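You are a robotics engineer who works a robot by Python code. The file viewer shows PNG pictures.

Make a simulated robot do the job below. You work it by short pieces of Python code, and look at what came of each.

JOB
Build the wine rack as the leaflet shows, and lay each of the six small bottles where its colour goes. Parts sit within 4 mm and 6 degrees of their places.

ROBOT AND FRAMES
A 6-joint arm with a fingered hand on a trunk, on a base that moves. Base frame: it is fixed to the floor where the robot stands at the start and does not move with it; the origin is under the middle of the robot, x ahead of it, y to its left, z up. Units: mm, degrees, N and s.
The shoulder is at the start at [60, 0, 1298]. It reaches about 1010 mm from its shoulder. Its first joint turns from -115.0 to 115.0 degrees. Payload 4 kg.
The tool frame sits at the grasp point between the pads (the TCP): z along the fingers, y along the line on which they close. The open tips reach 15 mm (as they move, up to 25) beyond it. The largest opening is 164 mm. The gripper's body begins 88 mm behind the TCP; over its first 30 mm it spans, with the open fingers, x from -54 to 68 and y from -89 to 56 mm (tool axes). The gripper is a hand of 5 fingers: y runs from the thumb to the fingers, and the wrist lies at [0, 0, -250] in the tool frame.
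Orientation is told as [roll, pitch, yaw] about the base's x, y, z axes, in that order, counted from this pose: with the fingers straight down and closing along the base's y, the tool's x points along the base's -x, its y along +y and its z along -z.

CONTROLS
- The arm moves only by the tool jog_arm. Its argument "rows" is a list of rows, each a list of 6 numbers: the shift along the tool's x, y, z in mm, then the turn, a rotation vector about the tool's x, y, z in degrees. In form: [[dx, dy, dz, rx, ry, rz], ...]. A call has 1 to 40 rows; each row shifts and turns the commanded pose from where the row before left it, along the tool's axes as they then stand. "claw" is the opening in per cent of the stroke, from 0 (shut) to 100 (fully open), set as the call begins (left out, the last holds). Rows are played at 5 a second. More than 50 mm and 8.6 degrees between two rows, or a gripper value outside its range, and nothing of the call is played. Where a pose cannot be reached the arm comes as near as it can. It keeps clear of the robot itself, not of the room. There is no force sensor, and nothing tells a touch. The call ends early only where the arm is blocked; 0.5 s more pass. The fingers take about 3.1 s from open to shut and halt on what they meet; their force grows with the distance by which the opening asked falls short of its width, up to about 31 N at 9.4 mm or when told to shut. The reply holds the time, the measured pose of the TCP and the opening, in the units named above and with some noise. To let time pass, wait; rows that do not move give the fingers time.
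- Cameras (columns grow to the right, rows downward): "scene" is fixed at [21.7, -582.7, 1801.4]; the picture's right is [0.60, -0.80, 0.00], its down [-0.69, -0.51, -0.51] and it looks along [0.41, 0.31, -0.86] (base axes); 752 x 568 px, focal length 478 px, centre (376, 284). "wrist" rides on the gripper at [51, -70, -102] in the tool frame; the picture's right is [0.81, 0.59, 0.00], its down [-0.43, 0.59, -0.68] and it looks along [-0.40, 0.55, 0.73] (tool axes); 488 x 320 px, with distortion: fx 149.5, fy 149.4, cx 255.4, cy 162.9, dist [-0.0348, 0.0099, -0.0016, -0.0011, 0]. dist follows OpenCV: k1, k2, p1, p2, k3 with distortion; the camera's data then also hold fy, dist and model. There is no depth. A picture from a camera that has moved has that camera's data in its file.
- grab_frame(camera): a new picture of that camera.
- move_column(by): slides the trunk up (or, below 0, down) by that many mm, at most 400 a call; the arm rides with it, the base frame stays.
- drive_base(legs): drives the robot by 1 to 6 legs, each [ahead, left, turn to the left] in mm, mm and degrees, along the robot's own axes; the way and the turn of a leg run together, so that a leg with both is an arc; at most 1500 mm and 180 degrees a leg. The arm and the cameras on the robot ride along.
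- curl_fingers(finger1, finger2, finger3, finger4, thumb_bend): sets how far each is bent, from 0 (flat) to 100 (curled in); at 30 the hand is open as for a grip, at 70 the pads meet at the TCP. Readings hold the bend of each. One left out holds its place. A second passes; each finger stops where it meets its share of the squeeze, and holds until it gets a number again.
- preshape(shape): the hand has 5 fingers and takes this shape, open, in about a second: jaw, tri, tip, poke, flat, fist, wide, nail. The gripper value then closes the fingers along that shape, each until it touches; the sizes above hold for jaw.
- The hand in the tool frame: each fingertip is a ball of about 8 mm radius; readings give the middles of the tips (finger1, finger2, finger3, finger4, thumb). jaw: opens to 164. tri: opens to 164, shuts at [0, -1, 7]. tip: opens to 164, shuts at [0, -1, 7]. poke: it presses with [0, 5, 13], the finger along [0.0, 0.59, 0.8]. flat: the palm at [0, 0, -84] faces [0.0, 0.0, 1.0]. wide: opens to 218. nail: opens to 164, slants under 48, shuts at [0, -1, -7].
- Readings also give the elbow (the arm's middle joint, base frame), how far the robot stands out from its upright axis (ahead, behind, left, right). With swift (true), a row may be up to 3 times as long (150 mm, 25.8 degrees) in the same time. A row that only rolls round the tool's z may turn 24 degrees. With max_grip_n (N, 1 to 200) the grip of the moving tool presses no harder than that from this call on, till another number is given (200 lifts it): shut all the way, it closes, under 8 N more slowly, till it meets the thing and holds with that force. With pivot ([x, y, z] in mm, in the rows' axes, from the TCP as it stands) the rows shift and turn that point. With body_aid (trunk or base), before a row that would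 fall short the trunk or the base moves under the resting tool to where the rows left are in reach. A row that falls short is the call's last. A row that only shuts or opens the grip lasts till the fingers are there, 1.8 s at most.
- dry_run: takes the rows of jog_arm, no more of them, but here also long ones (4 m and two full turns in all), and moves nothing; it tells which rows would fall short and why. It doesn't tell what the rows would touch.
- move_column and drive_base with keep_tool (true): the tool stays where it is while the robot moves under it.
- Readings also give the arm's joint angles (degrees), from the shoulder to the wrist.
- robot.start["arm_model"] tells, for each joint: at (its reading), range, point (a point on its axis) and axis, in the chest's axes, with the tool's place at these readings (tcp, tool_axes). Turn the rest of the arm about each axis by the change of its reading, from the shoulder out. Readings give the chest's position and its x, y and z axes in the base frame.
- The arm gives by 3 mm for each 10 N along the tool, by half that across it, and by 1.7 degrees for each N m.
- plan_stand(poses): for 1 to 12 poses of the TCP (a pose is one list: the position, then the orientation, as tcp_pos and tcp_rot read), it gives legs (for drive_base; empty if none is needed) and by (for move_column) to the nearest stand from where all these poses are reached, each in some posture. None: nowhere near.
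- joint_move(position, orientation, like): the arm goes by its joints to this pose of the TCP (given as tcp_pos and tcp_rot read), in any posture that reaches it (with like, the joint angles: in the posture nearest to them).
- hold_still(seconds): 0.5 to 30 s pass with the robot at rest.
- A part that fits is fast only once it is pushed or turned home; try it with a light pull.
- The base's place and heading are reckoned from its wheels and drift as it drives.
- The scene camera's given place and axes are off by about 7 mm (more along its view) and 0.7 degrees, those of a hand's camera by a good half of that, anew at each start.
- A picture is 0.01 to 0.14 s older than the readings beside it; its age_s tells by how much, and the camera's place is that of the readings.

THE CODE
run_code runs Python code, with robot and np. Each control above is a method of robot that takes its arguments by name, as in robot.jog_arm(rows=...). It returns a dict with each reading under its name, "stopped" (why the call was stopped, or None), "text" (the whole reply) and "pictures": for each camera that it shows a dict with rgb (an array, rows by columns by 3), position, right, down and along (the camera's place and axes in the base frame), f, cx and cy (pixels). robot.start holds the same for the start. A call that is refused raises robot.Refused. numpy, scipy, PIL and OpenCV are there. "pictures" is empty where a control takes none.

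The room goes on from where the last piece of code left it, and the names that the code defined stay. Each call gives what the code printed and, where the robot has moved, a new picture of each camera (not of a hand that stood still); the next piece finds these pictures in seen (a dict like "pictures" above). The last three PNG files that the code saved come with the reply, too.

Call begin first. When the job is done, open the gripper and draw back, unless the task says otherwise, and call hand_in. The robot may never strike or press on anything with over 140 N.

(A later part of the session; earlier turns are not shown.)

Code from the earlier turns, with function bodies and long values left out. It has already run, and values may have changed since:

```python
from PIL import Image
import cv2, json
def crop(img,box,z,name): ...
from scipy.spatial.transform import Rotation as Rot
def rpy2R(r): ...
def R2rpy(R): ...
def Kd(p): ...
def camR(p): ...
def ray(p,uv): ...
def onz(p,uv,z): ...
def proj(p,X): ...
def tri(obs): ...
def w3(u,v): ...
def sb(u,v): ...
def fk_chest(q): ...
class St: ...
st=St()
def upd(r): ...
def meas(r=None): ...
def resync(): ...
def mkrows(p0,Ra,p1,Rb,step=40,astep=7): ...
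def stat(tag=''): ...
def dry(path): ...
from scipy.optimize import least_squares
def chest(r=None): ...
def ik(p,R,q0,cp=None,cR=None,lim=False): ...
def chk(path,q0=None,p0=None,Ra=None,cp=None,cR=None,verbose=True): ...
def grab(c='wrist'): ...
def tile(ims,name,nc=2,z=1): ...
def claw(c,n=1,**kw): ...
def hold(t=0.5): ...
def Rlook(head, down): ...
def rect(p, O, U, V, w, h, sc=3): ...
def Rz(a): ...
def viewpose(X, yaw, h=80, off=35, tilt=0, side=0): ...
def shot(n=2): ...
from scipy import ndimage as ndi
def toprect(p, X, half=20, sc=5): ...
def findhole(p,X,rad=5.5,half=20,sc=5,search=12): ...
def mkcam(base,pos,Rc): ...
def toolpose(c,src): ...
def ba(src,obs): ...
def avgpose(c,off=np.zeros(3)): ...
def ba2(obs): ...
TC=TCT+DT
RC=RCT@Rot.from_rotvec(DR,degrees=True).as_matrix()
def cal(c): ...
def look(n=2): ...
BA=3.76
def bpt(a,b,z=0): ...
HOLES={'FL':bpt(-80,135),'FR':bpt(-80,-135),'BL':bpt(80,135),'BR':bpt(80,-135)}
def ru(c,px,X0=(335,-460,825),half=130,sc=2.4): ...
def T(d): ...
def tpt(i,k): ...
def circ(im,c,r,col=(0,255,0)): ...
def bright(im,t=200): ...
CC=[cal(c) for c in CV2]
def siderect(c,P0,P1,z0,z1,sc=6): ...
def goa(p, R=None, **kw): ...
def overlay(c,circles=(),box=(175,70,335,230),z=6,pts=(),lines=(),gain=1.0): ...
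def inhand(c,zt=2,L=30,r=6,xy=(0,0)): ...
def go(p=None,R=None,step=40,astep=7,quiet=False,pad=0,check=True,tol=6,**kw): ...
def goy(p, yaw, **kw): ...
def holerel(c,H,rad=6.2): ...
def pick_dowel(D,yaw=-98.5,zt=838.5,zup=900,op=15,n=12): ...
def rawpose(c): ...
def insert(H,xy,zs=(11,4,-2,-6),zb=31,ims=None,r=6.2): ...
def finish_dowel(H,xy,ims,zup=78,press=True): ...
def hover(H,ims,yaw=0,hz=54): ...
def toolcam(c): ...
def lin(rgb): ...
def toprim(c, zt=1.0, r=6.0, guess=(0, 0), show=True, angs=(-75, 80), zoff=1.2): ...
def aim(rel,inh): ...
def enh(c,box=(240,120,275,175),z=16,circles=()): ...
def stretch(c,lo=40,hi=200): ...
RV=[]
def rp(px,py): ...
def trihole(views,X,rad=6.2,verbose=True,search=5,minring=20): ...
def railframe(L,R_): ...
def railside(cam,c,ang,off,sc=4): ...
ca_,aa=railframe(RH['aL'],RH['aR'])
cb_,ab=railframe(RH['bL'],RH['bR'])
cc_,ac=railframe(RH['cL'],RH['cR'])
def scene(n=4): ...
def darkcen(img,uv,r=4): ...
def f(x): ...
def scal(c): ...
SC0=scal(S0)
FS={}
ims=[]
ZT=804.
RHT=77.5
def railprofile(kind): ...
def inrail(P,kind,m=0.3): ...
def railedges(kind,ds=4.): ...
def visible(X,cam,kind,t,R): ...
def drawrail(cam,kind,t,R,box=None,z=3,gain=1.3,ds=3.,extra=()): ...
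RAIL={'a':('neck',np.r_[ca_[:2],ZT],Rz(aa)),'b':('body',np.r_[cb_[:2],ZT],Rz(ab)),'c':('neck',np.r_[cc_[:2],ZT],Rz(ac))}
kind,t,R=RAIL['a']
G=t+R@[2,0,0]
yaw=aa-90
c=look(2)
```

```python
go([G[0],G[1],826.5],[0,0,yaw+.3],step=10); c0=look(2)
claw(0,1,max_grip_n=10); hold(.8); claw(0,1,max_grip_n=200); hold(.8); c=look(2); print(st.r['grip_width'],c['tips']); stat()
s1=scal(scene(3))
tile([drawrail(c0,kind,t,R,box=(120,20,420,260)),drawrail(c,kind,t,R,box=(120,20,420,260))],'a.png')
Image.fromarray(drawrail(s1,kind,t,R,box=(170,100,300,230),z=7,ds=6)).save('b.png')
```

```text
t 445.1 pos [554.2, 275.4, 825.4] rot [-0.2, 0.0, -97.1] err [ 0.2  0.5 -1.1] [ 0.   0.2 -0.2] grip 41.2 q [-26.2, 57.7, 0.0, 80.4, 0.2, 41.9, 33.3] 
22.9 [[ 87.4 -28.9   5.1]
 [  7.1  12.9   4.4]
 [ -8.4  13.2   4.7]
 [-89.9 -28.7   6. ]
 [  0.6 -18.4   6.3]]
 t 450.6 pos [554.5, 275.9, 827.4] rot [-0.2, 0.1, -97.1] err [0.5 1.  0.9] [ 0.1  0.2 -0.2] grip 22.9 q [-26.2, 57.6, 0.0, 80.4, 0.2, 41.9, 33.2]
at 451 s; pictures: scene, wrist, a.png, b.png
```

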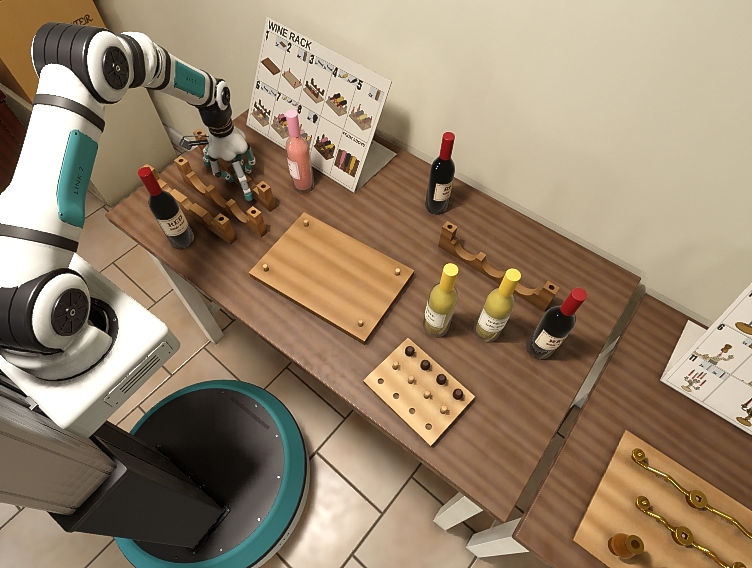

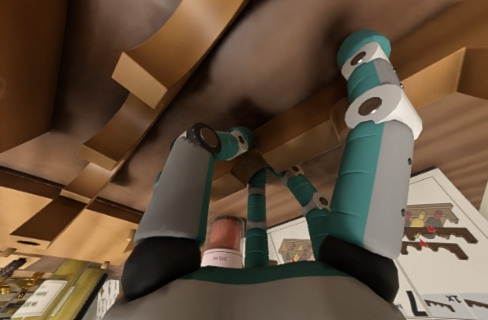

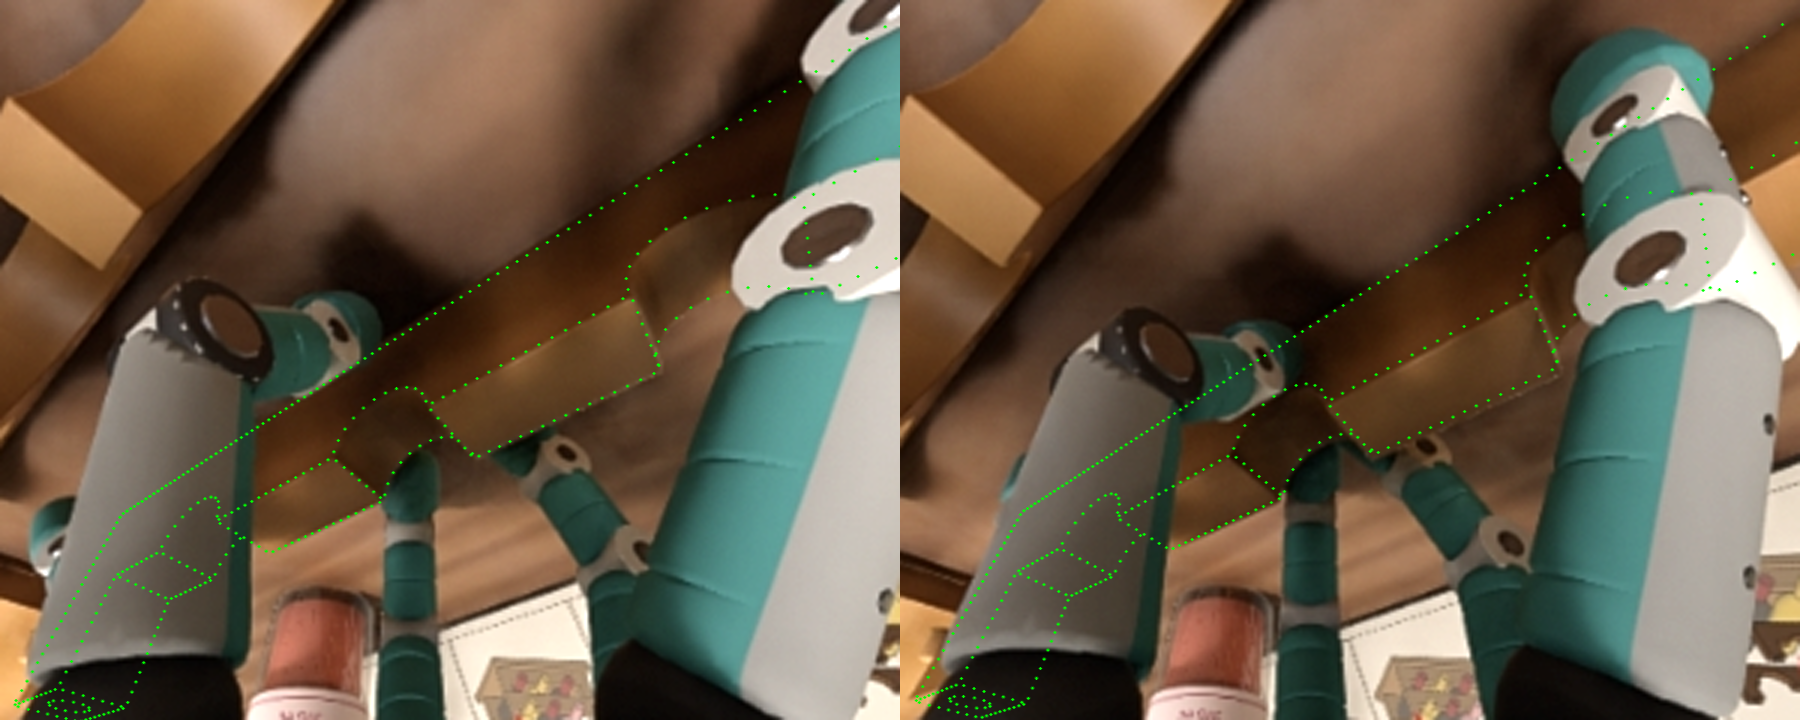

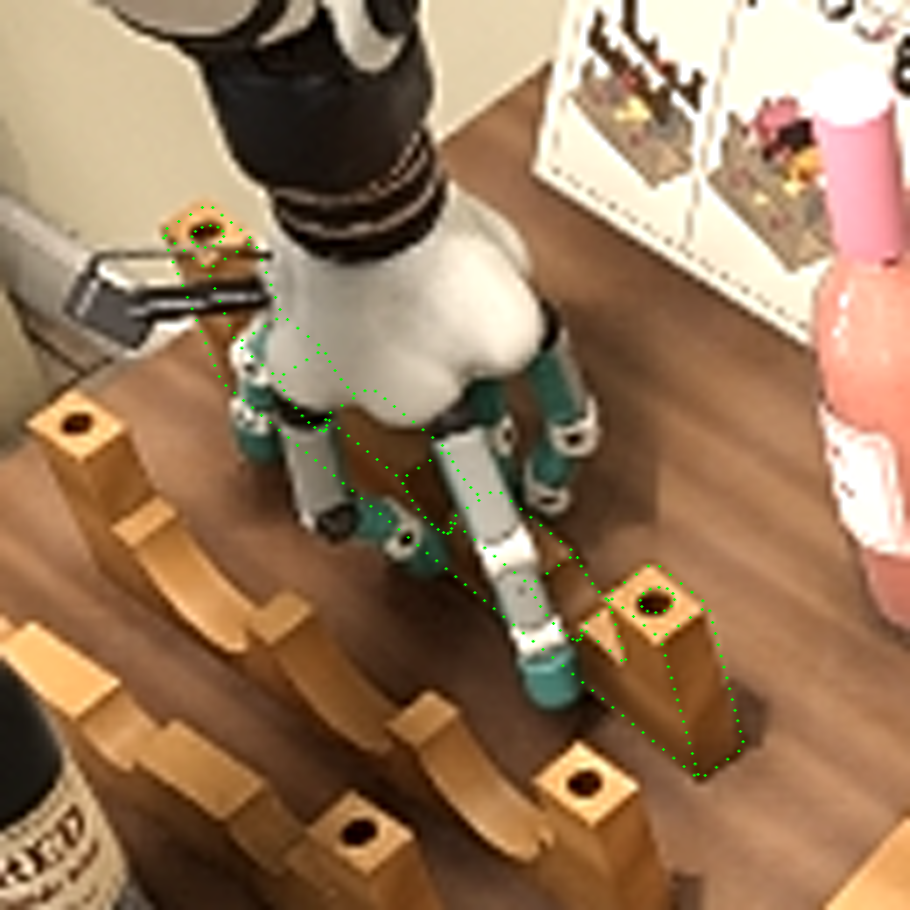

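```python
def woodmask(rgb):
    f=cv2.GaussianBlur(rgb.astype(np.float32),(0,0),.7); R_,G_,B_=f[...,0],f[...,1],f[...,2]
    return (R_>G_*1.12)&(R_>B_*1.25)&(R_>12)&(G_>R_*.35)
def handmask_w(c):
    # capsules of the fingers in the wrist picture
    m=np.zeros(c['rgb'].shape[:2],np.uint8); tc=toolcam(c)
    for k,tp_ in enumerate(c['tips']):
        r=np.hypot(*tp_[:2]); a=np.radians([-18,54,126,198,-90][k]); d=np.array([np.cos(a),np.sin(a),0])
        kr=np.interp(r,[10,20,29,37,45,58,92,118],[45,52,59,64.5,68.5,73.5,80,85]); kz=np.interp(r,[10,20,37,58,92,118],[-38,-38,-41.5,-46,-52,-55])
        mr=np.interp(r,[10,20,29,37,45,58,92,118],[23,31.5,39.5,47,52.5,62,86,105]); mz=np.interp(r,[10,58,92,118],[-13.5,-16,-20,-30])
        ch=[d*49+[0,0,-92],d*kr+[0,0,kz],d*mr+[0,0,mz],np.array(tp_)]
        for p0,p1 in zip(ch[:-1],ch[1:]):
            for P in np.linspace(p0,p1,14):
                cc=(P-TC)@RC
                if cc[2]<8: continue
                uv=proj(tc,P)[0]; rr=10.5*149/cc[2]*np.sqrt(np.linalg.norm(cc)/cc[2])
                if np.abs(uv).max()<2000: cv2.circle(m,(int(uv[0]),int(uv[1])),int(rr)+1,1,-1)
    m[262:,100:410]=1
    return m>0
def fitrail(cams,kind,t,R,sp=(2,2,2),sr=(1.5,1.5,1.5),rng=(3,2,1.5,1.5),verbose=True,ds=3.):
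    # cams: list of (camera, is_wrist); pose prior about the point 20 mm over the rail's foot
    X0,T0=railedges(kind,ds); t0,R0_=np.array(t,float),np.array(R); x=np.zeros(6); pv=np.array([0,0,20.])
    def pose(x): Rn=R0_@Rot.from_rotvec(x[3:],degrees=True).as_matrix(); return t0+R0_@(x[:3]+pv)-Rn@pv,Rn
    pre=[]
    for cam,w in cams:
        img=np.log(cam['rgb'].astype(np.float32)+25); 
        ok=woodmask(cam['rgb'])
        pre.append((img,ok,handmask_w(cam) if w else None))
    for rg in rng:
        t,R=pose(x); M=[]
        for (cam,w),(img,ok,hm) in zip(cams,pre):
            v=visible(X0,cam,kind,t,R); X,Tn=X0[v],T0[v]; W=X@R.T+t
            cc=(W-cam['position'])@camR(cam); k=(cc[:,2]>10)&(np.hypot(cc[:,0],cc[:,1])<2*cc[:,2]); X,Tn,W=X[k],Tn[k],W[k]
            uv=proj(cam,W); tg=proj(cam,W+Tn@R.T*.5)-uv; ln=np.linalg.norm(tg,axis=1)*2*ds; tg/=np.linalg.norm(tg,axis=1)[:,None]+1e-9; n=np.c_[-tg[:,1],tg[:,0]]
            Hh,Ww=ok.shape; k=(uv[:,0]>6)&(uv[:,0]<Ww-7)&(uv[:,1]>6)&(uv[:,1]<Hh-7); X,uv,n,tg,ln=X[k],uv[k],n[k],tg[k],ln[k]
            ss=np.arange(-rg-.5,rg+.51,.25); P=uv[:,None]+n[:,None]*ss[None,:,None]
            pr=sum(np.stack([ndi.map_coordinates(img[...,ch],[(P+tg[:,None]*o)[...,1],(P+tg[:,None]*o)[...,0]],order=1) for ch in range(3)],-1) for o in(-.7,0,.7))/3
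            g=np.linalg.norm(pr[:,4:]-pr[:,:-4],axis=2); s2=ss[2:-2]
            i=g.argmax(1); gm=g.max(1); wv=np.clip(g-.7*gm[:,None],0,None)*(np.abs(s2[None]-s2[i][:,None])<1.1); e=(wv*s2).sum(1)/(wv.sum(1)+1e-9)
            good=(gm>.07)&(i>0)&(i<g.shape[1]-1)
            ii=np.round(P).astype(int); oo=ok[ii[...,1],ii[...,0]]
            if w: good&=~hm[ii[...,1],ii[...,0]].any(1)&(oo.mean(1)>.35)
            else: good&=oo.all(1)|(np.abs(X[:,2]-RHT)<.1)&(oo.mean(1)>.5)
            M.append((cam,X[good],(uv+n*e[:,None])[good],n[good],(np.clip(gm/.25,0,1)*np.sqrt(np.clip(ln/2.5,0,1)))[good]))
        def f(x):
            t,R=pose(x); return np.concatenate([((proj(cam,X@R.T+t)-q)*n).sum(1)*wt/.45 for cam,X,q,n,wt in M if len(X)]+[x[:3]/np.array(sp),x[3:]/np.array(sr)])
        so=least_squares(f,x,loss='cauchy',f_scale=1.); x=so.x
    cov=np.linalg.inv(so.jac.T@so.jac)
    if verbose: print('n',[len(m[1]) for m in M],'d',np.round(x,2).tolist(),'sd',np.round(np.sqrt(np.diag(cov)),2).tolist(),'rms %.2f'%np.sqrt(np.mean(so.fun**2)))
    return pose(x)
print('before closing'); fitrail([(c0,1)],kind,t,R)
print('closed, wrist'); fitrail([(c,1)],kind,t,R); print('closed, scene'); fitrail([(s1,0)],kind,t,R); print('start, scene'); fitrail([(SC0,0)],kind,t,R)
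t1,R1=fitrail([(c,1),(s1,0)],kind,t,R)
def tohand(c,t,R): return c['tR'].T@(t-c['tp']),c['tR'].T@R
def fromhand(c,h): return c['tp']+c['tR']@h[0],c['tR']@h[1]
hd=tohand(c,t1,R1); print(hd[0])
go(st.p+[0,0,12],step=4); go(st.p+[0,0,85],step=15); c=look(2); s1=scal(scene(3)); print(st.r['grip_width'])
t2,R2=fromhand(c,hd); fitrail([(c,1)],kind,t2,R2); t2,R2=fitrail([(c,1),(s1,0)],kind,t2,R2); hd=tohand(c,t2,R2)
Image.fromarray(drawrail(c,kind,t2,R2)).save('a.png'); Image.fromarray(drawrail(s1,kind,t2,R2,box=(160,80,290,210),z=7,ds=6)).save('b.png')
```

```text
before closing
n [126] d [-1.44, 0.52, 1.17, 0.13, 2.2, -0.02] sd [0.29, 0.13, 0.39, 0.28, 0.17, 0.21] rms 0.93
closed, wrist
n [116] d [-0.93, -0.13, 2.11, 0.98, 0.9, 0.14] sd [0.24, 0.11, 0.3, 0.18, 0.19, 0.15] rms 0.86
closed, scene
n [235] d [-0.34, 0.03, 1.32, 0.67, -0.9, -0.34] sd [0.76, 1.63, 1.62, 0.19, 0.41, 0.13] rms 0.56
start, scene
n [460] d [-0.46, -0.2, 0.59, 0.19, 0.55, 0.16] sd [0.62, 1.41, 1.41, 0.16, 0.32, 0.1] rms 0.41
n [112, 242] d [-1.34, -0.29, 2.64, 0.78, 0.5, -0.13] sd [0.15, 0.12, 0.22, 0.08, 0.18, 0.07] rms 0.76
[-0.3 -4.2 20.2]
 t 452.1 pos [555.0, 276.2, 839.5] rot [-0.2, 0.1, -97.1] err [1.  1.3 1. ] [ 0.1  0.2 -0.2] grip 22.9 q [-26.2, 56.2, 0.0, 80.9, 0.2, 42.8, 33.3] 
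 t 453.8 pos [556.0, 274.2, 924.8] rot [-0.2, 0.1, -97.1] err [ 2.  -0.7  1.3] [ 0.1  0.2 -0.2] grip 23.5 q [-26.1, 47.2, 0.0, 83.3, 0.2, 49.4, 33.2] 
23.1
n [114] d [-0.46, 0.69, -0.32, 0.04, 0.83, 0.47] sd [0.25, 0.17, 0.28, 0.24, 0.16, 0.19] rms 0.84
n [116, 229] d [-0.39, 0.41, -0.39, 0.24, 0.61, 0.6] sd [0.14, 0.17, 0.2, 0.08, 0.16, 0.06] rms 0.77
at 454 s; pictures: scene, wrist, a.png, b.png
```

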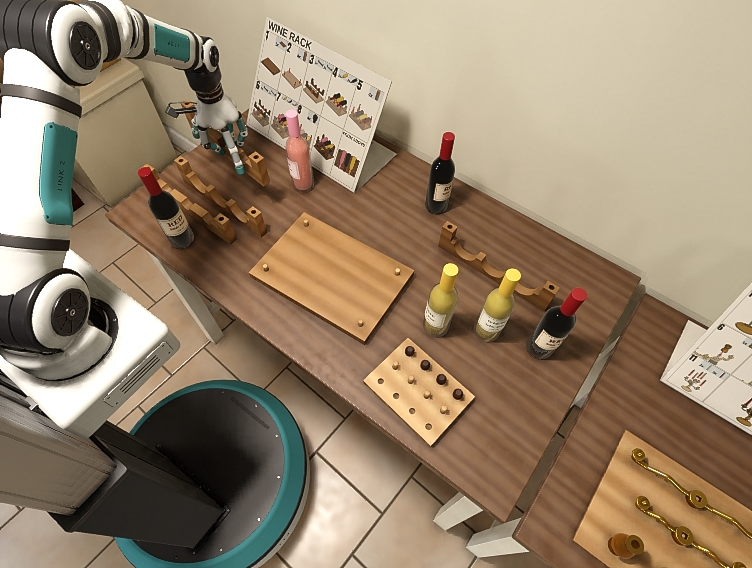

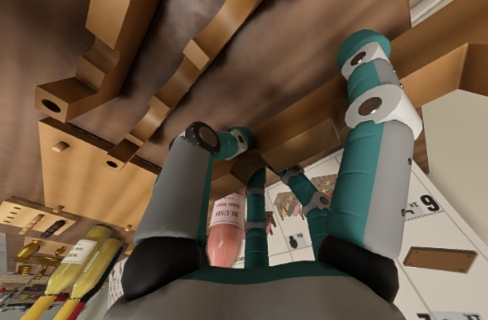

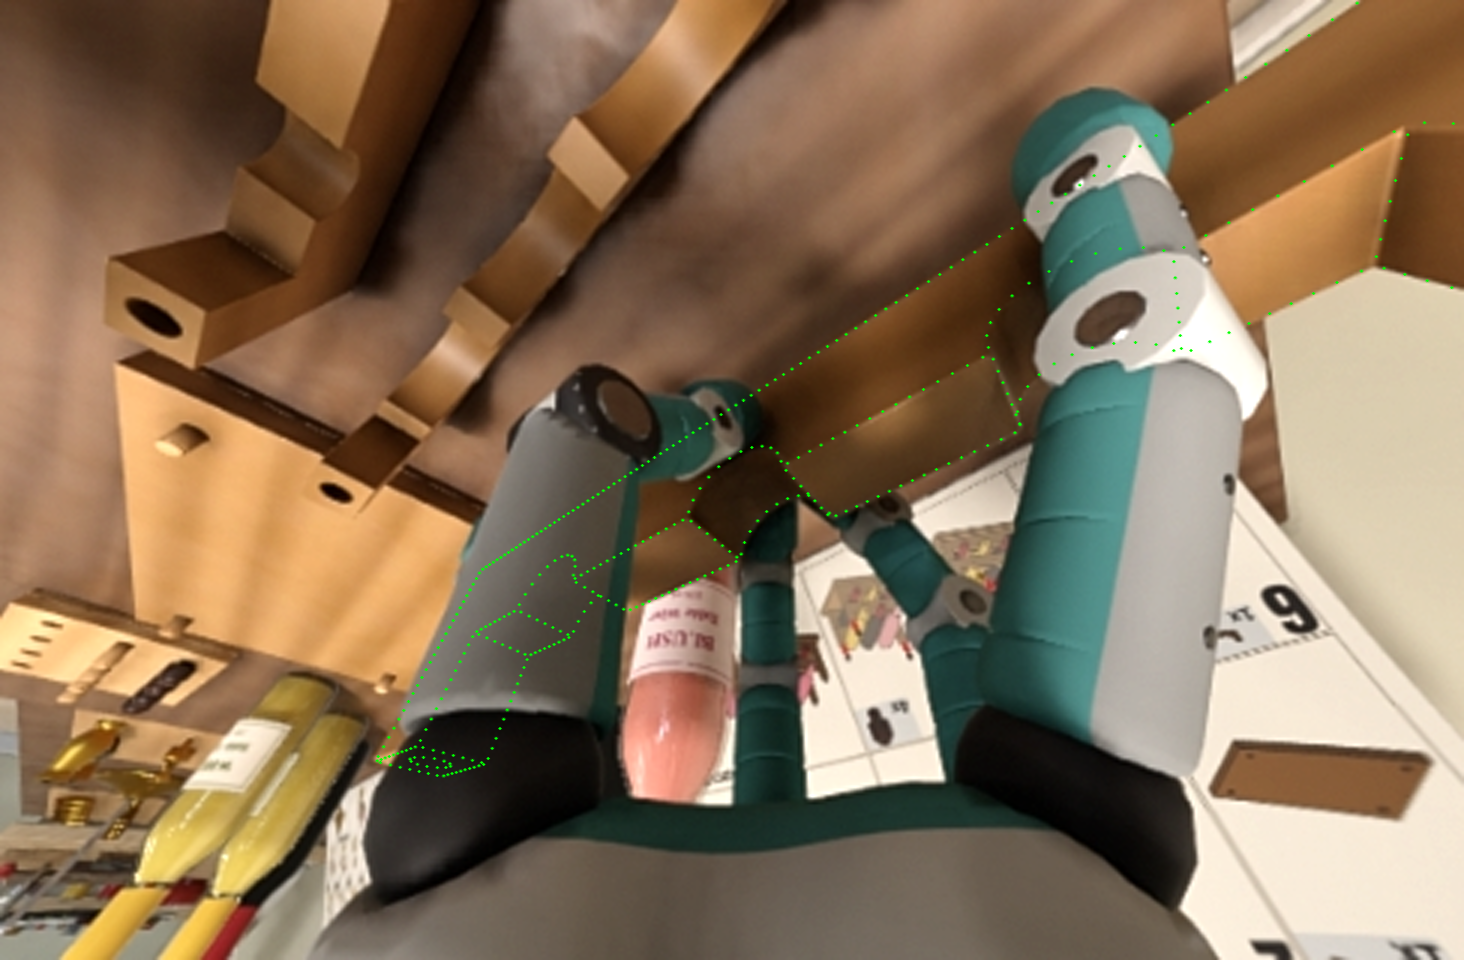

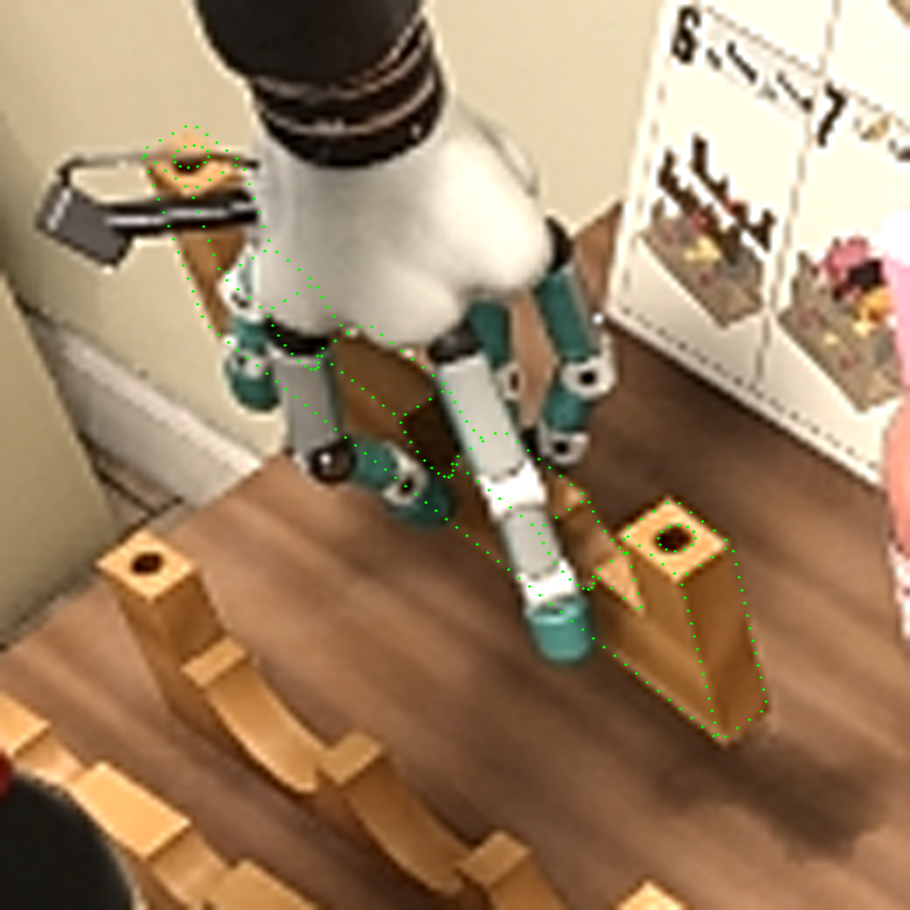

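```python
def matches(cam,w,kind,t,R,rg=1.5,ds=3.,defo=None):
    X0,T0=railedges(kind,ds); img=np.log(cam['rgb'].astype(np.float32)+25); ok=woodmask(cam['rgb']); hm=handmask_w(cam) if w else None
    v=visible(X0,cam,kind,t,R); X,Tn=X0[v],T0[v]; W=(defo(X) if defo else X)@R.T+t
    cc=(W-cam['position'])@camR(cam); k=(cc[:,2]>10)&(np.hypot(cc[:,0],cc[:,1])<2*cc[:,2]); X,Tn,W=X[k],Tn[k],W[k]
    if len(X)<3: return None
    uv=proj(cam,W); tg=proj(cam,W+Tn@R.T*.5)-uv; ln=np.linalg.norm(tg,axis=1)*2*ds; tg/=np.linalg.norm(tg,axis=1)[:,None]+1e-9; n=np.c_[-tg[:,1],tg[:,0]]
    Hh,Ww=ok.shape; k=(uv[:,0]>6)&(uv[:,0]<Ww-7)&(uv[:,1]>6)&(uv[:,1]<Hh-7); X,uv,n,tg,ln=X[k],uv[k],n[k],tg[k],ln[k]
    if len(X)<3: return None
    ss=np.arange(-rg-.5,rg+.51,.25); P=uv[:,None]+n[:,None]*ss[None,:,None]
    pr=sum(np.stack([ndi.map_coordinates(img[...,ch],[(P+tg[:,None]*o)[...,1],(P+tg[:,None]*o)[...,0]],order=1) for ch in range(3)],-1) for o in(-.7,0,.7))/3
    g=np.linalg.norm(pr[:,4:]-pr[:,:-4],axis=2); s2=ss[2:-2]
    i=g.argmax(1); gm=g.max(1); wv=np.clip(g-.7*gm[:,None],0,None)*(np.abs(s2[None]-s2[i][:,None])<1.1); e=(wv*s2).sum(1)/(wv.sum(1)+1e-9)
    good=(gm>.07)&(i>0)&(i<g.shape[1]-1); ii=np.round(P).astype(int); oo=ok[ii[...,1],ii[...,0]]
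    if w: good&=~hm[ii[...,1],ii[...,0]].any(1)&(oo.mean(1)>.35)
    else: good&=oo.all(1)
    if good.sum()<3: return None
    return (cam,X[good],(uv+n*e[:,None])[good],n[good],(np.clip(gm/.25,0,1)*np.sqrt(np.clip(ln/2.5,0,1)))[good])
def mkdefo(x,kind):
    def d(X):
        Y=X.copy(); face=np.abs(np.abs(X[:,0])-11)<1e-6; Y[face,0]+=np.sign(X[face,0])*x[0]
        z=X[:,2]; Y[:,2]+=np.where(z<1,x[1],np.where(z<40.1,x[2],x[3]))
        r=15. if kind=='neck' else 31.5
        for yc in(-78,0,78):
            k=np.hypot(X[:,1]-yc,z-40)<r+.05; dr=x[4] if kind=='neck' else x[5]
            Y[k,1]+=(X[k,1]-yc)/r*dr+yc/78*x[6]; Y[k,2]+=(z[k]-40)/r*dr
        return Y
    return d
x=np.zeros(7); VS=RV[1:]+[c0]+[CC[3],CC[4],CC[0],CC[12]]
for it in range(2):
    MM=[]
    for vi,cam in enumerate(VS):
        for k,(kd,tt,RR) in RAIL.items():
            m=matches(cam,1,kd,tt,RR,rg=2.,defo=mkdefo(x,kd))
            if m: MM.append((vi,kd,tt,RR,m))
    def f(y):
        out=[]
        for vi,kd,tt,RR,(cam,X,q,n,wt) in MM: out.append(((proj(cam,mkdefo(y[:7],kd)(X)@RR.T+tt+y[7+3*vi:10+3*vi])-q)*n).sum(1)*wt/.45)
        return np.concatenate(out+[y[7:]/.25,y[:7]/5])
    so=least_squares(f,np.r_[x,np.zeros(3*len(VS))],loss='cauchy'); x=so.x[:7]
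    print('half width, bottom, bar top, post top, r neck, r body, pitch',np.round(x,2).tolist(),np.round(np.sqrt(np.diag(np.linalg.inv(so.jac.T@so.jac)))[:7],2).tolist())
```

```text
half width, bottom, bar top, post top, r neck, r body, pitch [-0.11, -3.77, 0.02, -0.3, 0.01, -0.37, 0.03] [0.01, 0.21, 0.19, 0.19, 0.04, 0.05, 0.04]
half width, bottom, bar top, post top, r neck, r body, pitch [-0.11, -4.2, -0.04, -0.42, 0.01, -0.38, 0.03] [0.01, 0.2, 0.19, 0.2, 0.04, 0.05, 0.04]
at 454 s; pictures: none, as the robot has not moved
```

```python
go([st.p[0],st.p[1],935]); go([500,120,935]); go([450,-100,935],[0,0,-90]); 
cA=look(3); sA=scal(scene(4))
tA,RA=fromhand(cA,hd)
def fitfree(cams,kind,t0,R0_,x0):
    y=np.r_[np.zeros(6),x0[1]]
    def pose(y): Rn=R0_@Rot.from_rotvec(y[3:6],degrees=True).as_matrix(); return t0+R0_@(y[:3]+[0,0,40])-Rn@[0,0,40],Rn
    def df(y): xx=x0.copy(); xx[1]=y[6]; return mkdefo(xx,kind)
    for rg in(3,2,1.5):
        M=[matches(cam,w,kind,*pose(y),rg=rg,defo=df(y)) for cam,w in cams]
        def f(y):
            t,R=pose(y); return np.concatenate([((proj(cam,df(y)(X)@R.T+t)-q)*n).sum(1)*wt/.45 for cam,X,q,n,wt in M]+[y[:6]/3])
        so=least_squares(f,y,loss='cauchy'); y=so.x
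    print(np.round(y,2).tolist(),np.round(np.sqrt(np.diag(np.linalg.inv(so.jac.T@so.jac))),2).tolist()); return pose(y)
XD=x.copy()
fitfree([(cA,1),(sA,0)],kind,tA,RA,XD); fitfree([(cA,1)],kind,tA,RA,XD); fitfree([(sA,0)],kind,tA,RA,XD)
fitfree([(c,1),(s1,0)],kind,t2,R2,XD); fitfree([(c0,1)],kind,t,R,XD)
Image.fromarray(drawrail(sA,kind,tA,RA,box=(240,150,400,300),z=7,ds=6)).save('b.png')
```

```text
t 455.0 pos [554.9, 274.3, 936.4] rot [-0.2, 0.1, -97.1] err [ 0.9 -0.6  1.4] [ 0.1  0.2 -0.2] grip 23.1 q [-26.1, 46.0, 0.0, 83.5, 0.2, 50.4, 33.2] 
 t 456.4 pos [502.5, 122.5, 937.5] rot [0.1, 0.2, -97.2] err [2.5 2.5 2.5] [ 0.2 -0.1 -0.3] grip 23.1 q [-13.5, 33.0, 0.0, 106.8, 0.4, 40.1, 20.4] 
 t 458.1 pos [451.6, -99.7, 937.9] rot [0.2, 0.0, -90.0] err [1.6 0.3 2.9] [ 0.  -0.2 -0. ] grip 23.4 q [12.6, 26.7, 0.0, 117.7, 0.3, 35.4, -12.8] 
[0.24, 0.22, 0.1, -0.44, -1.48, 0.09, -3.58] [0.12, 0.1, 0.14, 0.08, 0.27, 0.05, 0.51]
[0.55, -0.08, -0.23, -0.11, -0.89, 0.37, -2.58] [0.19, 0.13, 0.21, 0.15, 0.37, 0.12, 0.62]
[0.96, 1.02, -1.42, -0.46, -1.94, 0.18, -4.13] [1.14, 1.12, 1.99, 0.29, 0.4, 0.16, 1.17]
[0.28, 0.24, -0.17, -0.06, -1.8, -0.05, -3.58] [0.11, 0.12, 0.13, 0.07, 0.28, 0.06, 0.51]
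[0.15, 0.14, 0.23, 0.68, -0.56, 0.29, -4.81] [0.23, 0.19, 0.28, 0.27, 0.44, 0.19, 0.76]
at 459 s; pictures: scene, wrist, b.png
```

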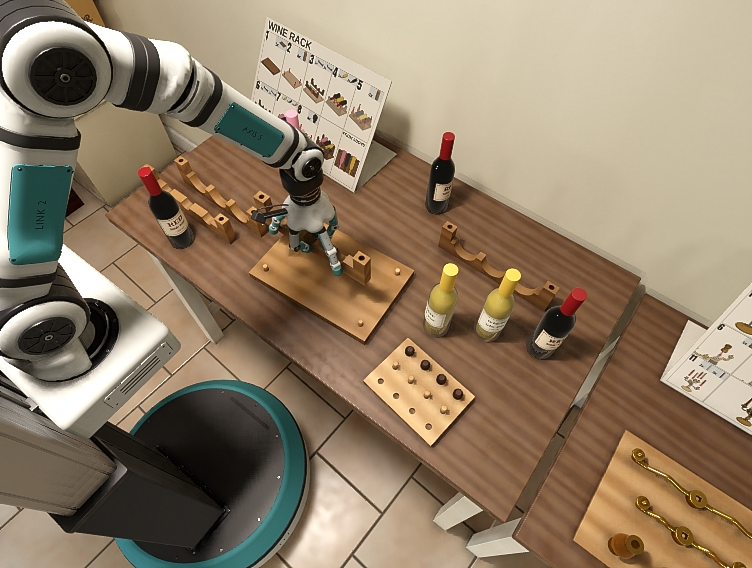

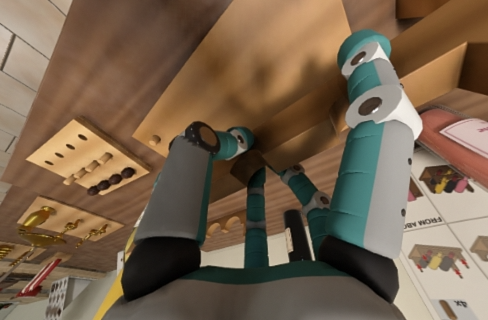

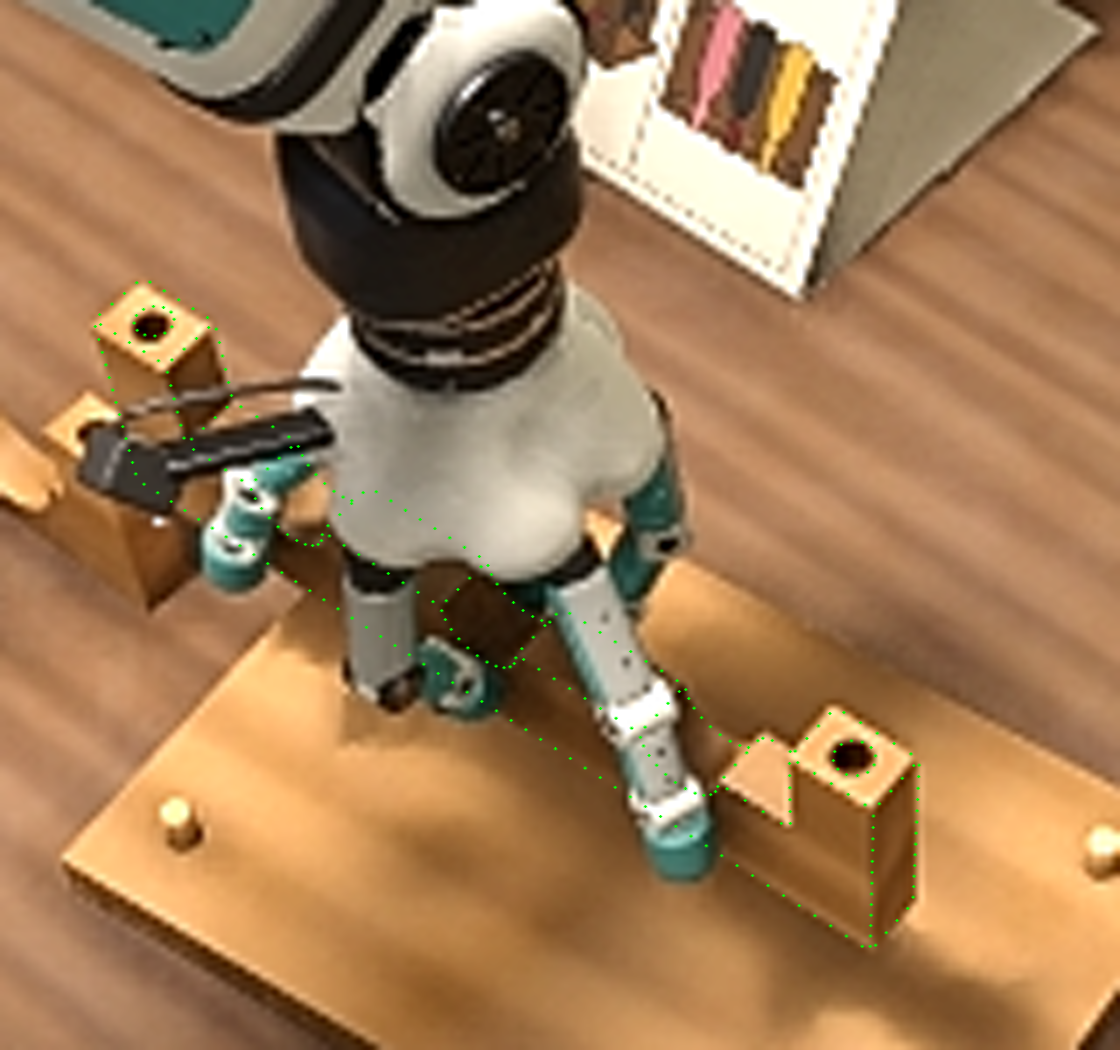

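```python
ZT=801.2; RHT=80.; ZB=42.8; RN={'neck':15.,'body':31.1}
def railprofile(kind):
    r=RN[kind]; P=[(-150,0),(150,0),(150,RHT),(120,RHT),(120,ZB)]
    for yc in (78,0,-78): P+=[(yc+r*np.cos(a),ZB-r*np.sin(a)) for a in np.linspace(0,np.pi,13)]
    return np.array(P+[(-120,ZB),(-120,RHT),(-150,RHT)],float)
def inrail(P,kind,m=0.3):
    r=RN[kind]; x,y,z=P[...,0],np.abs(P[...,1]),P[...,2]
    a=(np.abs(x)<11-m)&(y<150-m)&(z>m)&((z<ZB-m)|((y>120+m)&(z<RHT-m)))
    return a&(np.hypot(y,z-ZB)>r+m)&(np.hypot(y-78,z-ZB)>r+m)
def railedges(kind,ds=4.):
    P=railprofile(kind); S=[]
    for x in (-11,11):
        for a,b in zip(P,np.roll(P,-1,0)): S.append(([x,*a],[x,*b]))
    for y,z in P:
        if z in (0,RHT) or abs(z-ZB)<1e-6: S.append(([-11,y,z],[11,y,z]))
    for yc in (-135,135):
        th=np.linspace(0,2*np.pi,13)
        for a,b in zip(th[:-1],th[1:]): S.append(([6.3*np.cos(a),yc+6.3*np.sin(a),RHT],[6.3*np.cos(b),yc+6.3*np.sin(b),RHT]))
    X=[];Tn=[]
    for a,b in S:
        a=np.array(a,float);b=np.array(b,float);L=np.linalg.norm(b-a);n=max(1,int(round(L/ds)))
        for i in range(n): X.append(a+(b-a)*(i+.5)/n);Tn.append((b-a)/L)
    return np.array(X),np.array(Tn)
for k in RAIL: RAIL[k][1][2]=ZT
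print('check on the standing rail'); fitrail([(c0,1)],*RAIL['a']); fitrail([(SC0,0)],*RAIL['a'])
tA,RA=fitrail([(cA,1),(sA,0)],kind,tA-RA@[0,0,3],RA); tA,RA=fitrail([(cA,1),(sA,0)],kind,tA,RA)
hd=tohand(cA,tA,RA); print(hd[0],Rot.from_matrix(RA).as_rotvec(degrees=True))
def railstate(t,R,tt,Rt):
    # lower holes against their targets, in the target's axes
    out=[Rt.T@(t+R@[0,y,0]-(tt+Rt@[0,y,0])) for y in (135,-135)]
    print('  left',np.round(out[0],1),'right',np.round(out[1],1),'turn',np.round(Rot.from_matrix(Rt.T@R).as_rotvec(degrees=True),2).tolist()); return out
def moverail(t,R,tt,Rt,**kw):
    # move the command by the rigid motion that takes the rail from (t,R) to (tt,Rt)
    dR=Rt@R.T; return go(tt+dR@(st.p-t),dR@st.R,**kw)
def seerail(hd,kind,n=2,**kw):
    c=look(n); s_=scal(scene(n+1)); t,R=fromhand(c,hd); t,R=fitrail([(c,1),(s_,0)],kind,t,R,**kw); st.c,st.s=c,s_
    return t,R,tohand(c,t,R)
TT=bpt(-80,0);RT=Rz(BA)
moverail(tA,RA,TT+[0,0,45],RT); t,R,hd=seerail(hd,kind); railstate(t,R,TT,RT)
moverail(t,R,TT+[0,0,21],RT,step=8); t,R,hd=seerail(hd,kind); railstate(t,R,TT,RT)
def dowelcircles(z=0): return [(h+[0,0,15+z],5,(255,0,0)) for h in HOLES.values()]
Image.fromarray(drawrail(st.c,kind,t,R,extra=dowelcircles())).save('a.png'); Image.fromarray(drawrail(st.s,kind,t,R,box=(235,200,395,350),z=7,ds=6,extra=dowelcircles())).save('b.png')
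```

```text
check on the standing rail
n [134] d [-0.19, 0.52, 0.36, 0.64, 0.57, 0.27] sd [0.22, 0.13, 0.28, 0.27, 0.15, 0.19] rms 0.69
n [465] d [0.22, 0.27, 0.39, 0.18, -0.31, 0.18] sd [0.59, 1.34, 1.35, 0.16, 0.29, 0.09] rms 0.35
n [111, 315] d [0.7, 0.05, 0.24, -0.42, -1.15, 0.09] sd [0.11, 0.09, 0.14, 0.07, 0.13, 0.05] rms 0.57
n [111, 315] d [0.0, -0.0, 0.0, -0.0, -0.01, 0.0] sd [0.11, 0.09, 0.14, 0.07, 0.13, 0.05] rms 0.57
[ 0.1 -3.8 23.4] [ 0.6 -0.3  0.4]
 t 459.9 pos [389.1, -133.9, 891.0] rot [-0.3, -0.4, -86.9] err [0.4 0.1 2.6] [ 0.2  0.  -0.2] grip 23.4 q [18.7, 28.5, 0.0, 126.0, -1.1, 25.6, -20.8] 
n [118, 325] d [0.11, -0.19, -0.29, 0.18, 0.09, 0.06] sd [0.11, 0.08, 0.15, 0.08, 0.13, 0.06] rms 0.58
  left [-0.2 -0.3 44.6] right [-0.6 -0.3 43.4] turn [0.24, 0.24, -0.1]
 t 462.4 pos [389.2, -131.9, 867.2] rot [-0.1, -0.9, -86.9] err [0.2 1.7 1.8] [-0.1  0.1 -0.3] grip 23.3 q [18.2, 32.1, 0.0, 125.4, -2.2, 22.3, -19.3] 
n [118, 333] d [0.09, -0.0, -0.29, 0.84, 0.55, 0.12] sd [0.11, 0.09, 0.15, 0.08, 0.12, 0.06] rms 0.65
  left [-0.4  1.2 22.4] right [-0.2  1.3 19. ] turn [0.72, 0.59, 0.05]
at 463 s; pictures: scene, wrist, a.png, b.png
```

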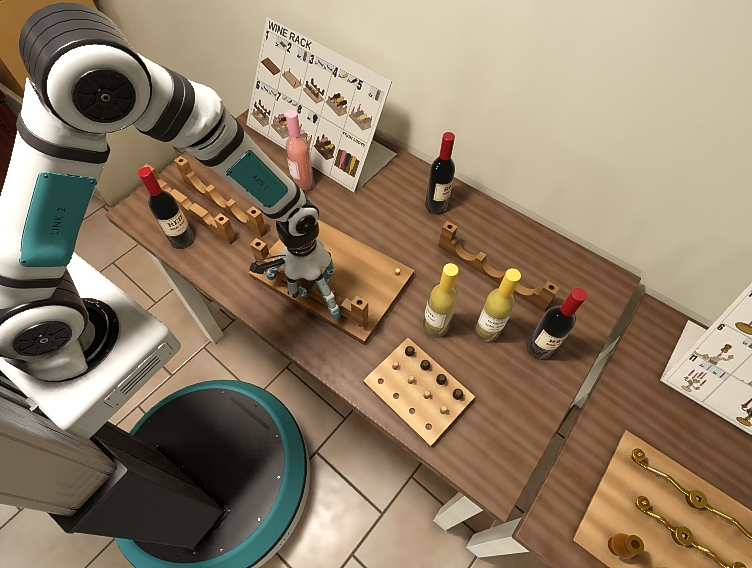

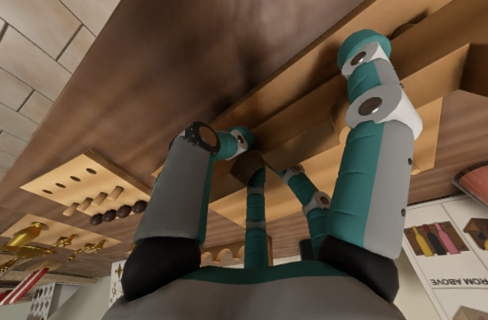

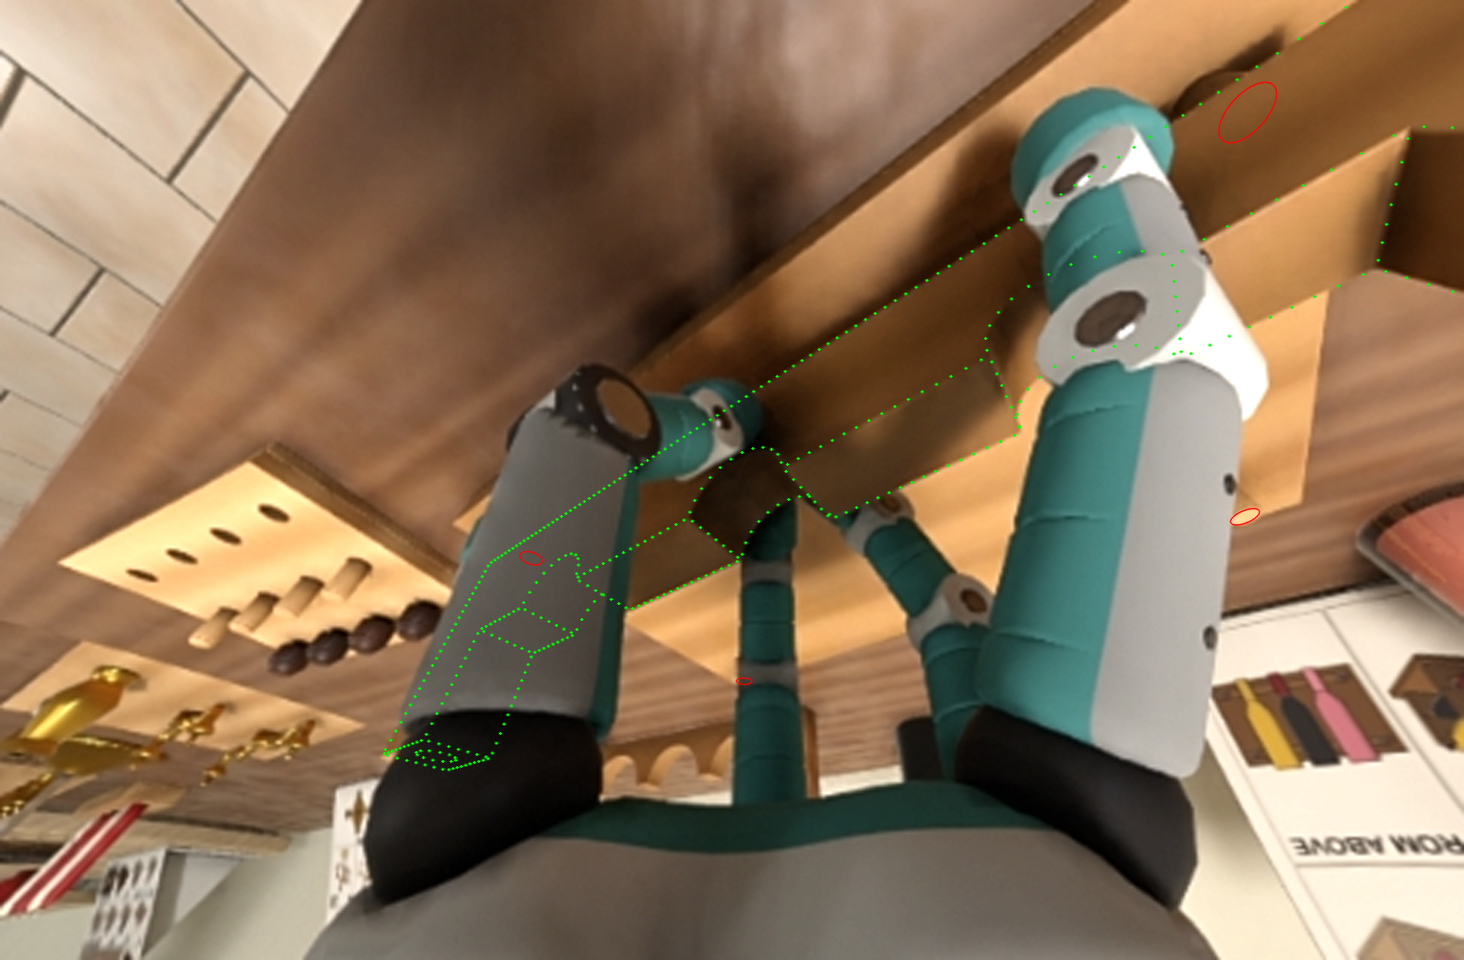

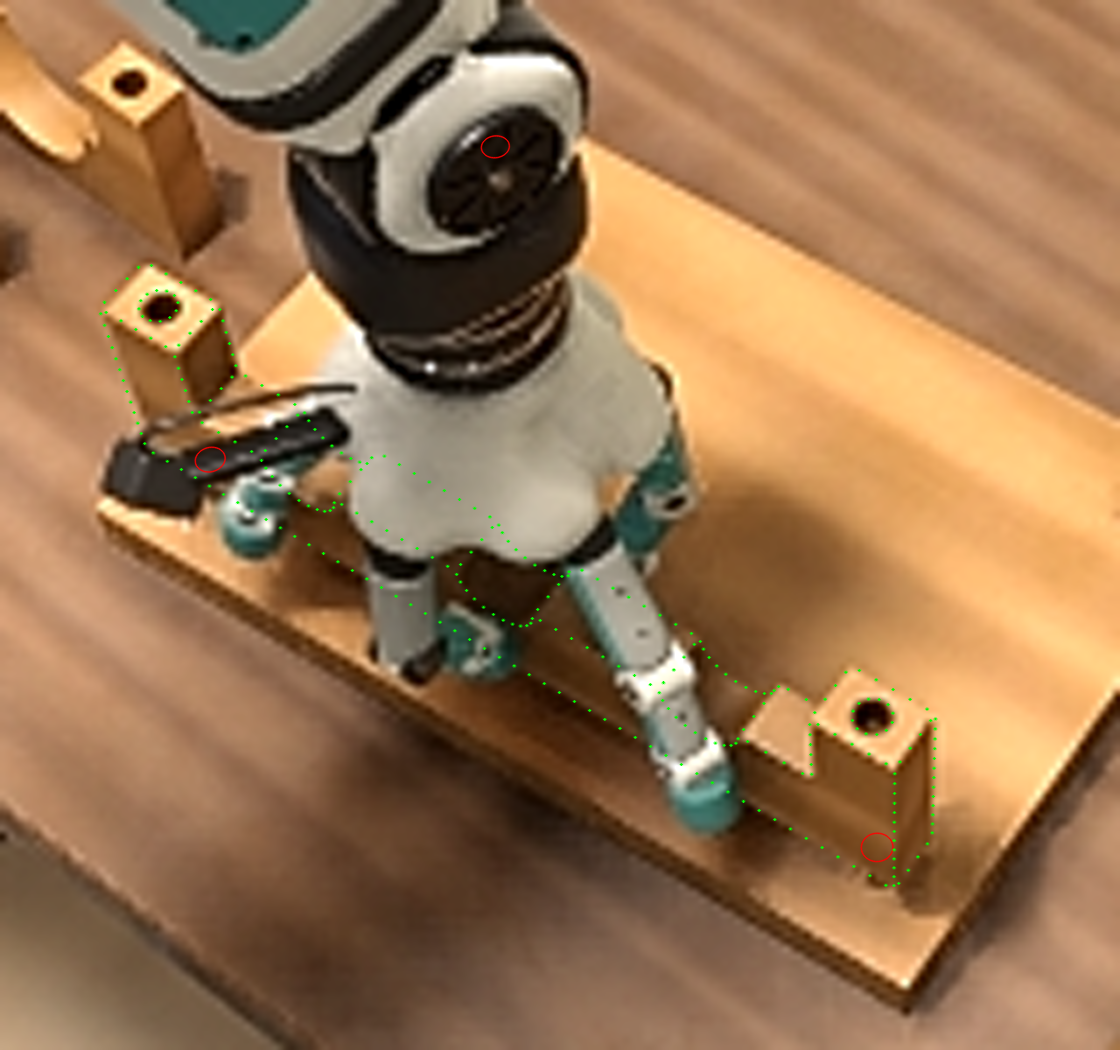

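```python
def avgpose(c,off=np.zeros(3)):
    L=[toolpose(c,'pic'),c['meas']]
    if st.usecmd and 'cmd' in c and np.linalg.norm(c['cmd'][0]+off-L[0][0])<3.5: L.append((c['cmd'][0]+off,c['cmd'][1]))
    return np.mean([l[0] for l in L],0),Rot.from_matrix([l[1] for l in L]).mean().as_matrix()
st.usecmd=False
def fit2(c,s_,kind,t0,R0_,sp=2.,sr=1.,rng=(2.5,1.5,1.5),verbose=True):
    y=np.zeros(12); pv=np.array([0,0,20.])
    def pose(y): Rn=R0_@Rot.from_rotvec(y[3:6],degrees=True).as_matrix(); return t0+R0_@(y[:3]+pv)-Rn@pv,Rn
    def wc(y):
        E=Rot.from_rotvec(y[9:12],degrees=True).as_matrix(); p=c['tp']+y[6:9]; R=E@c['tR']; d=mkcam(c,p+R@TC,R@RC); d['tp'],d['tR']=p,R; return d
    for rg in rng:
        M=[matches(wc(y),1,kind,*pose(y),rg=rg),matches(s_,0,kind,*pose(y),rg=rg) if s_ is not None else None]
        def f(y):
            t,R=pose(y); out=[]
            for m,cam in zip(M,(wc(y),s_)):
                if m: r_=((proj(cam,m[1]@R.T+t)-m[2])*m[3]).sum(1)*m[4]/.6; out.append(np.sign(r_)*np.sqrt(np.log1p(r_**2)))
            return np.concatenate(out+[y[:3]/sp,y[3:6]/sr,y[6:9]/.45,y[9:]/.08])
        so=least_squares(f,y); y=so.x
    if verbose: print('n',[len(m[1]) if m else 0 for m in M],'d',np.round(y[:6],2).tolist(),'hand',np.round(y[6:9],2).tolist(),'sd',np.round(np.sqrt(np.diag(np.linalg.inv(so.jac.T@so.jac)))[:6],2).tolist())
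    return (*pose(y),wc(y))
def seerail(hd,kind,n=2,use_scene=True,**kw):
    c=look(n); s_=scal(scene(n+1)) if use_scene else None; t,R=fromhand(c,hd); t,R,c=fit2(c,s_,kind,t,R,**kw); st.c,st.s=c,s_
    return t,R,tohand(c,t,R)
t,R,hd=seerail(hd,kind,3); railstate(t,R,TT,RT); print(hd[0],Rot.from_matrix(hd[1]).as_euler('xyz',degrees=True))
moverail(t,R,TT+[0,0,19],RT,step=8); t,R,hd=seerail(hd,kind,3); railstate(t,R,TT,RT); print(hd[0],Rot.from_matrix(hd[1]).as_euler('xyz',degrees=True))
```

```text
n [119, 327] d [0.04, -0.99, -0.59, -0.19, -0.04, -0.1] hand [0.16, -1.05, -0.73] sd [0.24, 0.26, 0.43, 0.14, 0.16, 0.09]
  left [ 0.2  0.7 21.8] right [-0.6  0.7 19.5] turn [0.49, 0.59, -0.17]
[ 0.3 -3.8 23.8] [-178.6   -0.5   89.5]
 t 464.3 pos [390.7, -132.2, 864.5] rot [0.5, -1.0, -86.5] err [1.8 1.8 0.7] [ 0.3  0.1 -0.1] grip 23.3 q [18.3, 32.1, 0.0, 125.9, -2.0, 21.1, -20.0] 
n [119, 323] d [-0.76, -0.36, -0.48, -0.11, -0.05, 0.02] hand [-0.61, -0.41, -0.62] sd [0.23, 0.26, 0.43, 0.14, 0.16, 0.09]
  left [-0.2  0.7 18.7] right [ 1.3  0.7 17.4] turn [0.28, -0.12, 0.32]
[ 0.3 -4.  23.7] [-178.7   -0.4   89.5]
at 465 s; pictures: scene, wrist
```

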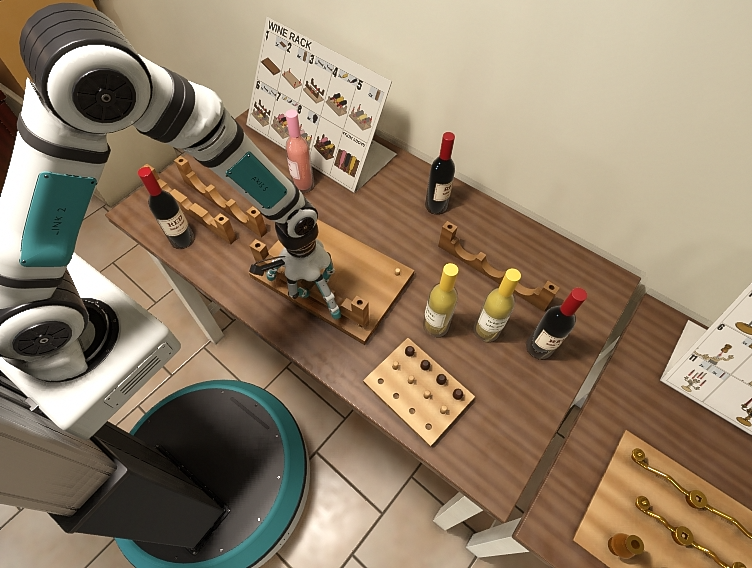

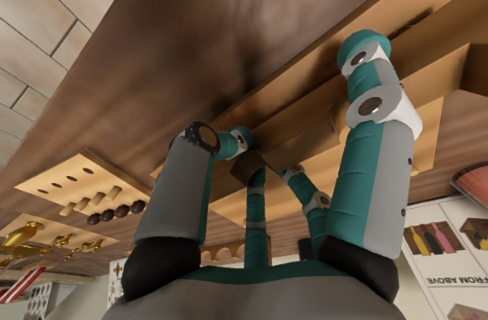

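```python
def partial(t,R,tt,Rt,g):
    rv=Rot.from_matrix(Rt@R.T).as_rotvec()*g; return np.r_[t[:2]+(tt[:2]-t[:2])*g,tt[2]],Rot.from_rotvec(rv).as_matrix()@R
moverail(t,R,*partial(t,R,TT+[0,0,17.5],RT,.7)); 
for dz in (4,4):
    go(st.p-[0,0,dz],step=2); t,R,hd=seerail(hd,kind,2); o=railstate(t,R,TT,RT); print(hd[0],Rot.from_matrix(hd[1]).as_euler('xyz',degrees=True))
    if abs(o[0][2]-o[1][2])>3: break
```

```text
t 465.6 pos [388.9, -133.7, 864.3] rot [0.6, -1.3, -87.0] err [0.3 0.8 1. ] [ 0.2 -0.1 -0.4] grip 23.3 q [18.3, 32.0, 0.0, 126.2, -3.0, 20.6, -18.6] 
 t 466.5 pos [388.8, -134.6, 859.2] rot [0.7, -1.5, -86.9] err [ 0.2 -0.1 -0.1] [-0.  -0.2 -0.3] grip 23.4 q [18.3, 32.7, 0.0, 126.1, -3.1, 19.9, -18.5] 
n [121, 321] d [-0.52, -0.48, -0.65, -0.52, -0.36, 0.05] hand [-0.4, -0.6, -0.69] sd [0.23, 0.27, 0.43, 0.14, 0.16, 0.09]
  left [-0.6 -1.  12.5] right [-0.7 -1.  15.6] turn [-0.64, -0.57, -0.02]
[ 0.2 -3.9 23.6] [-179.2   -0.1   89.4]
at 467 s; pictures: scene, wrist
```

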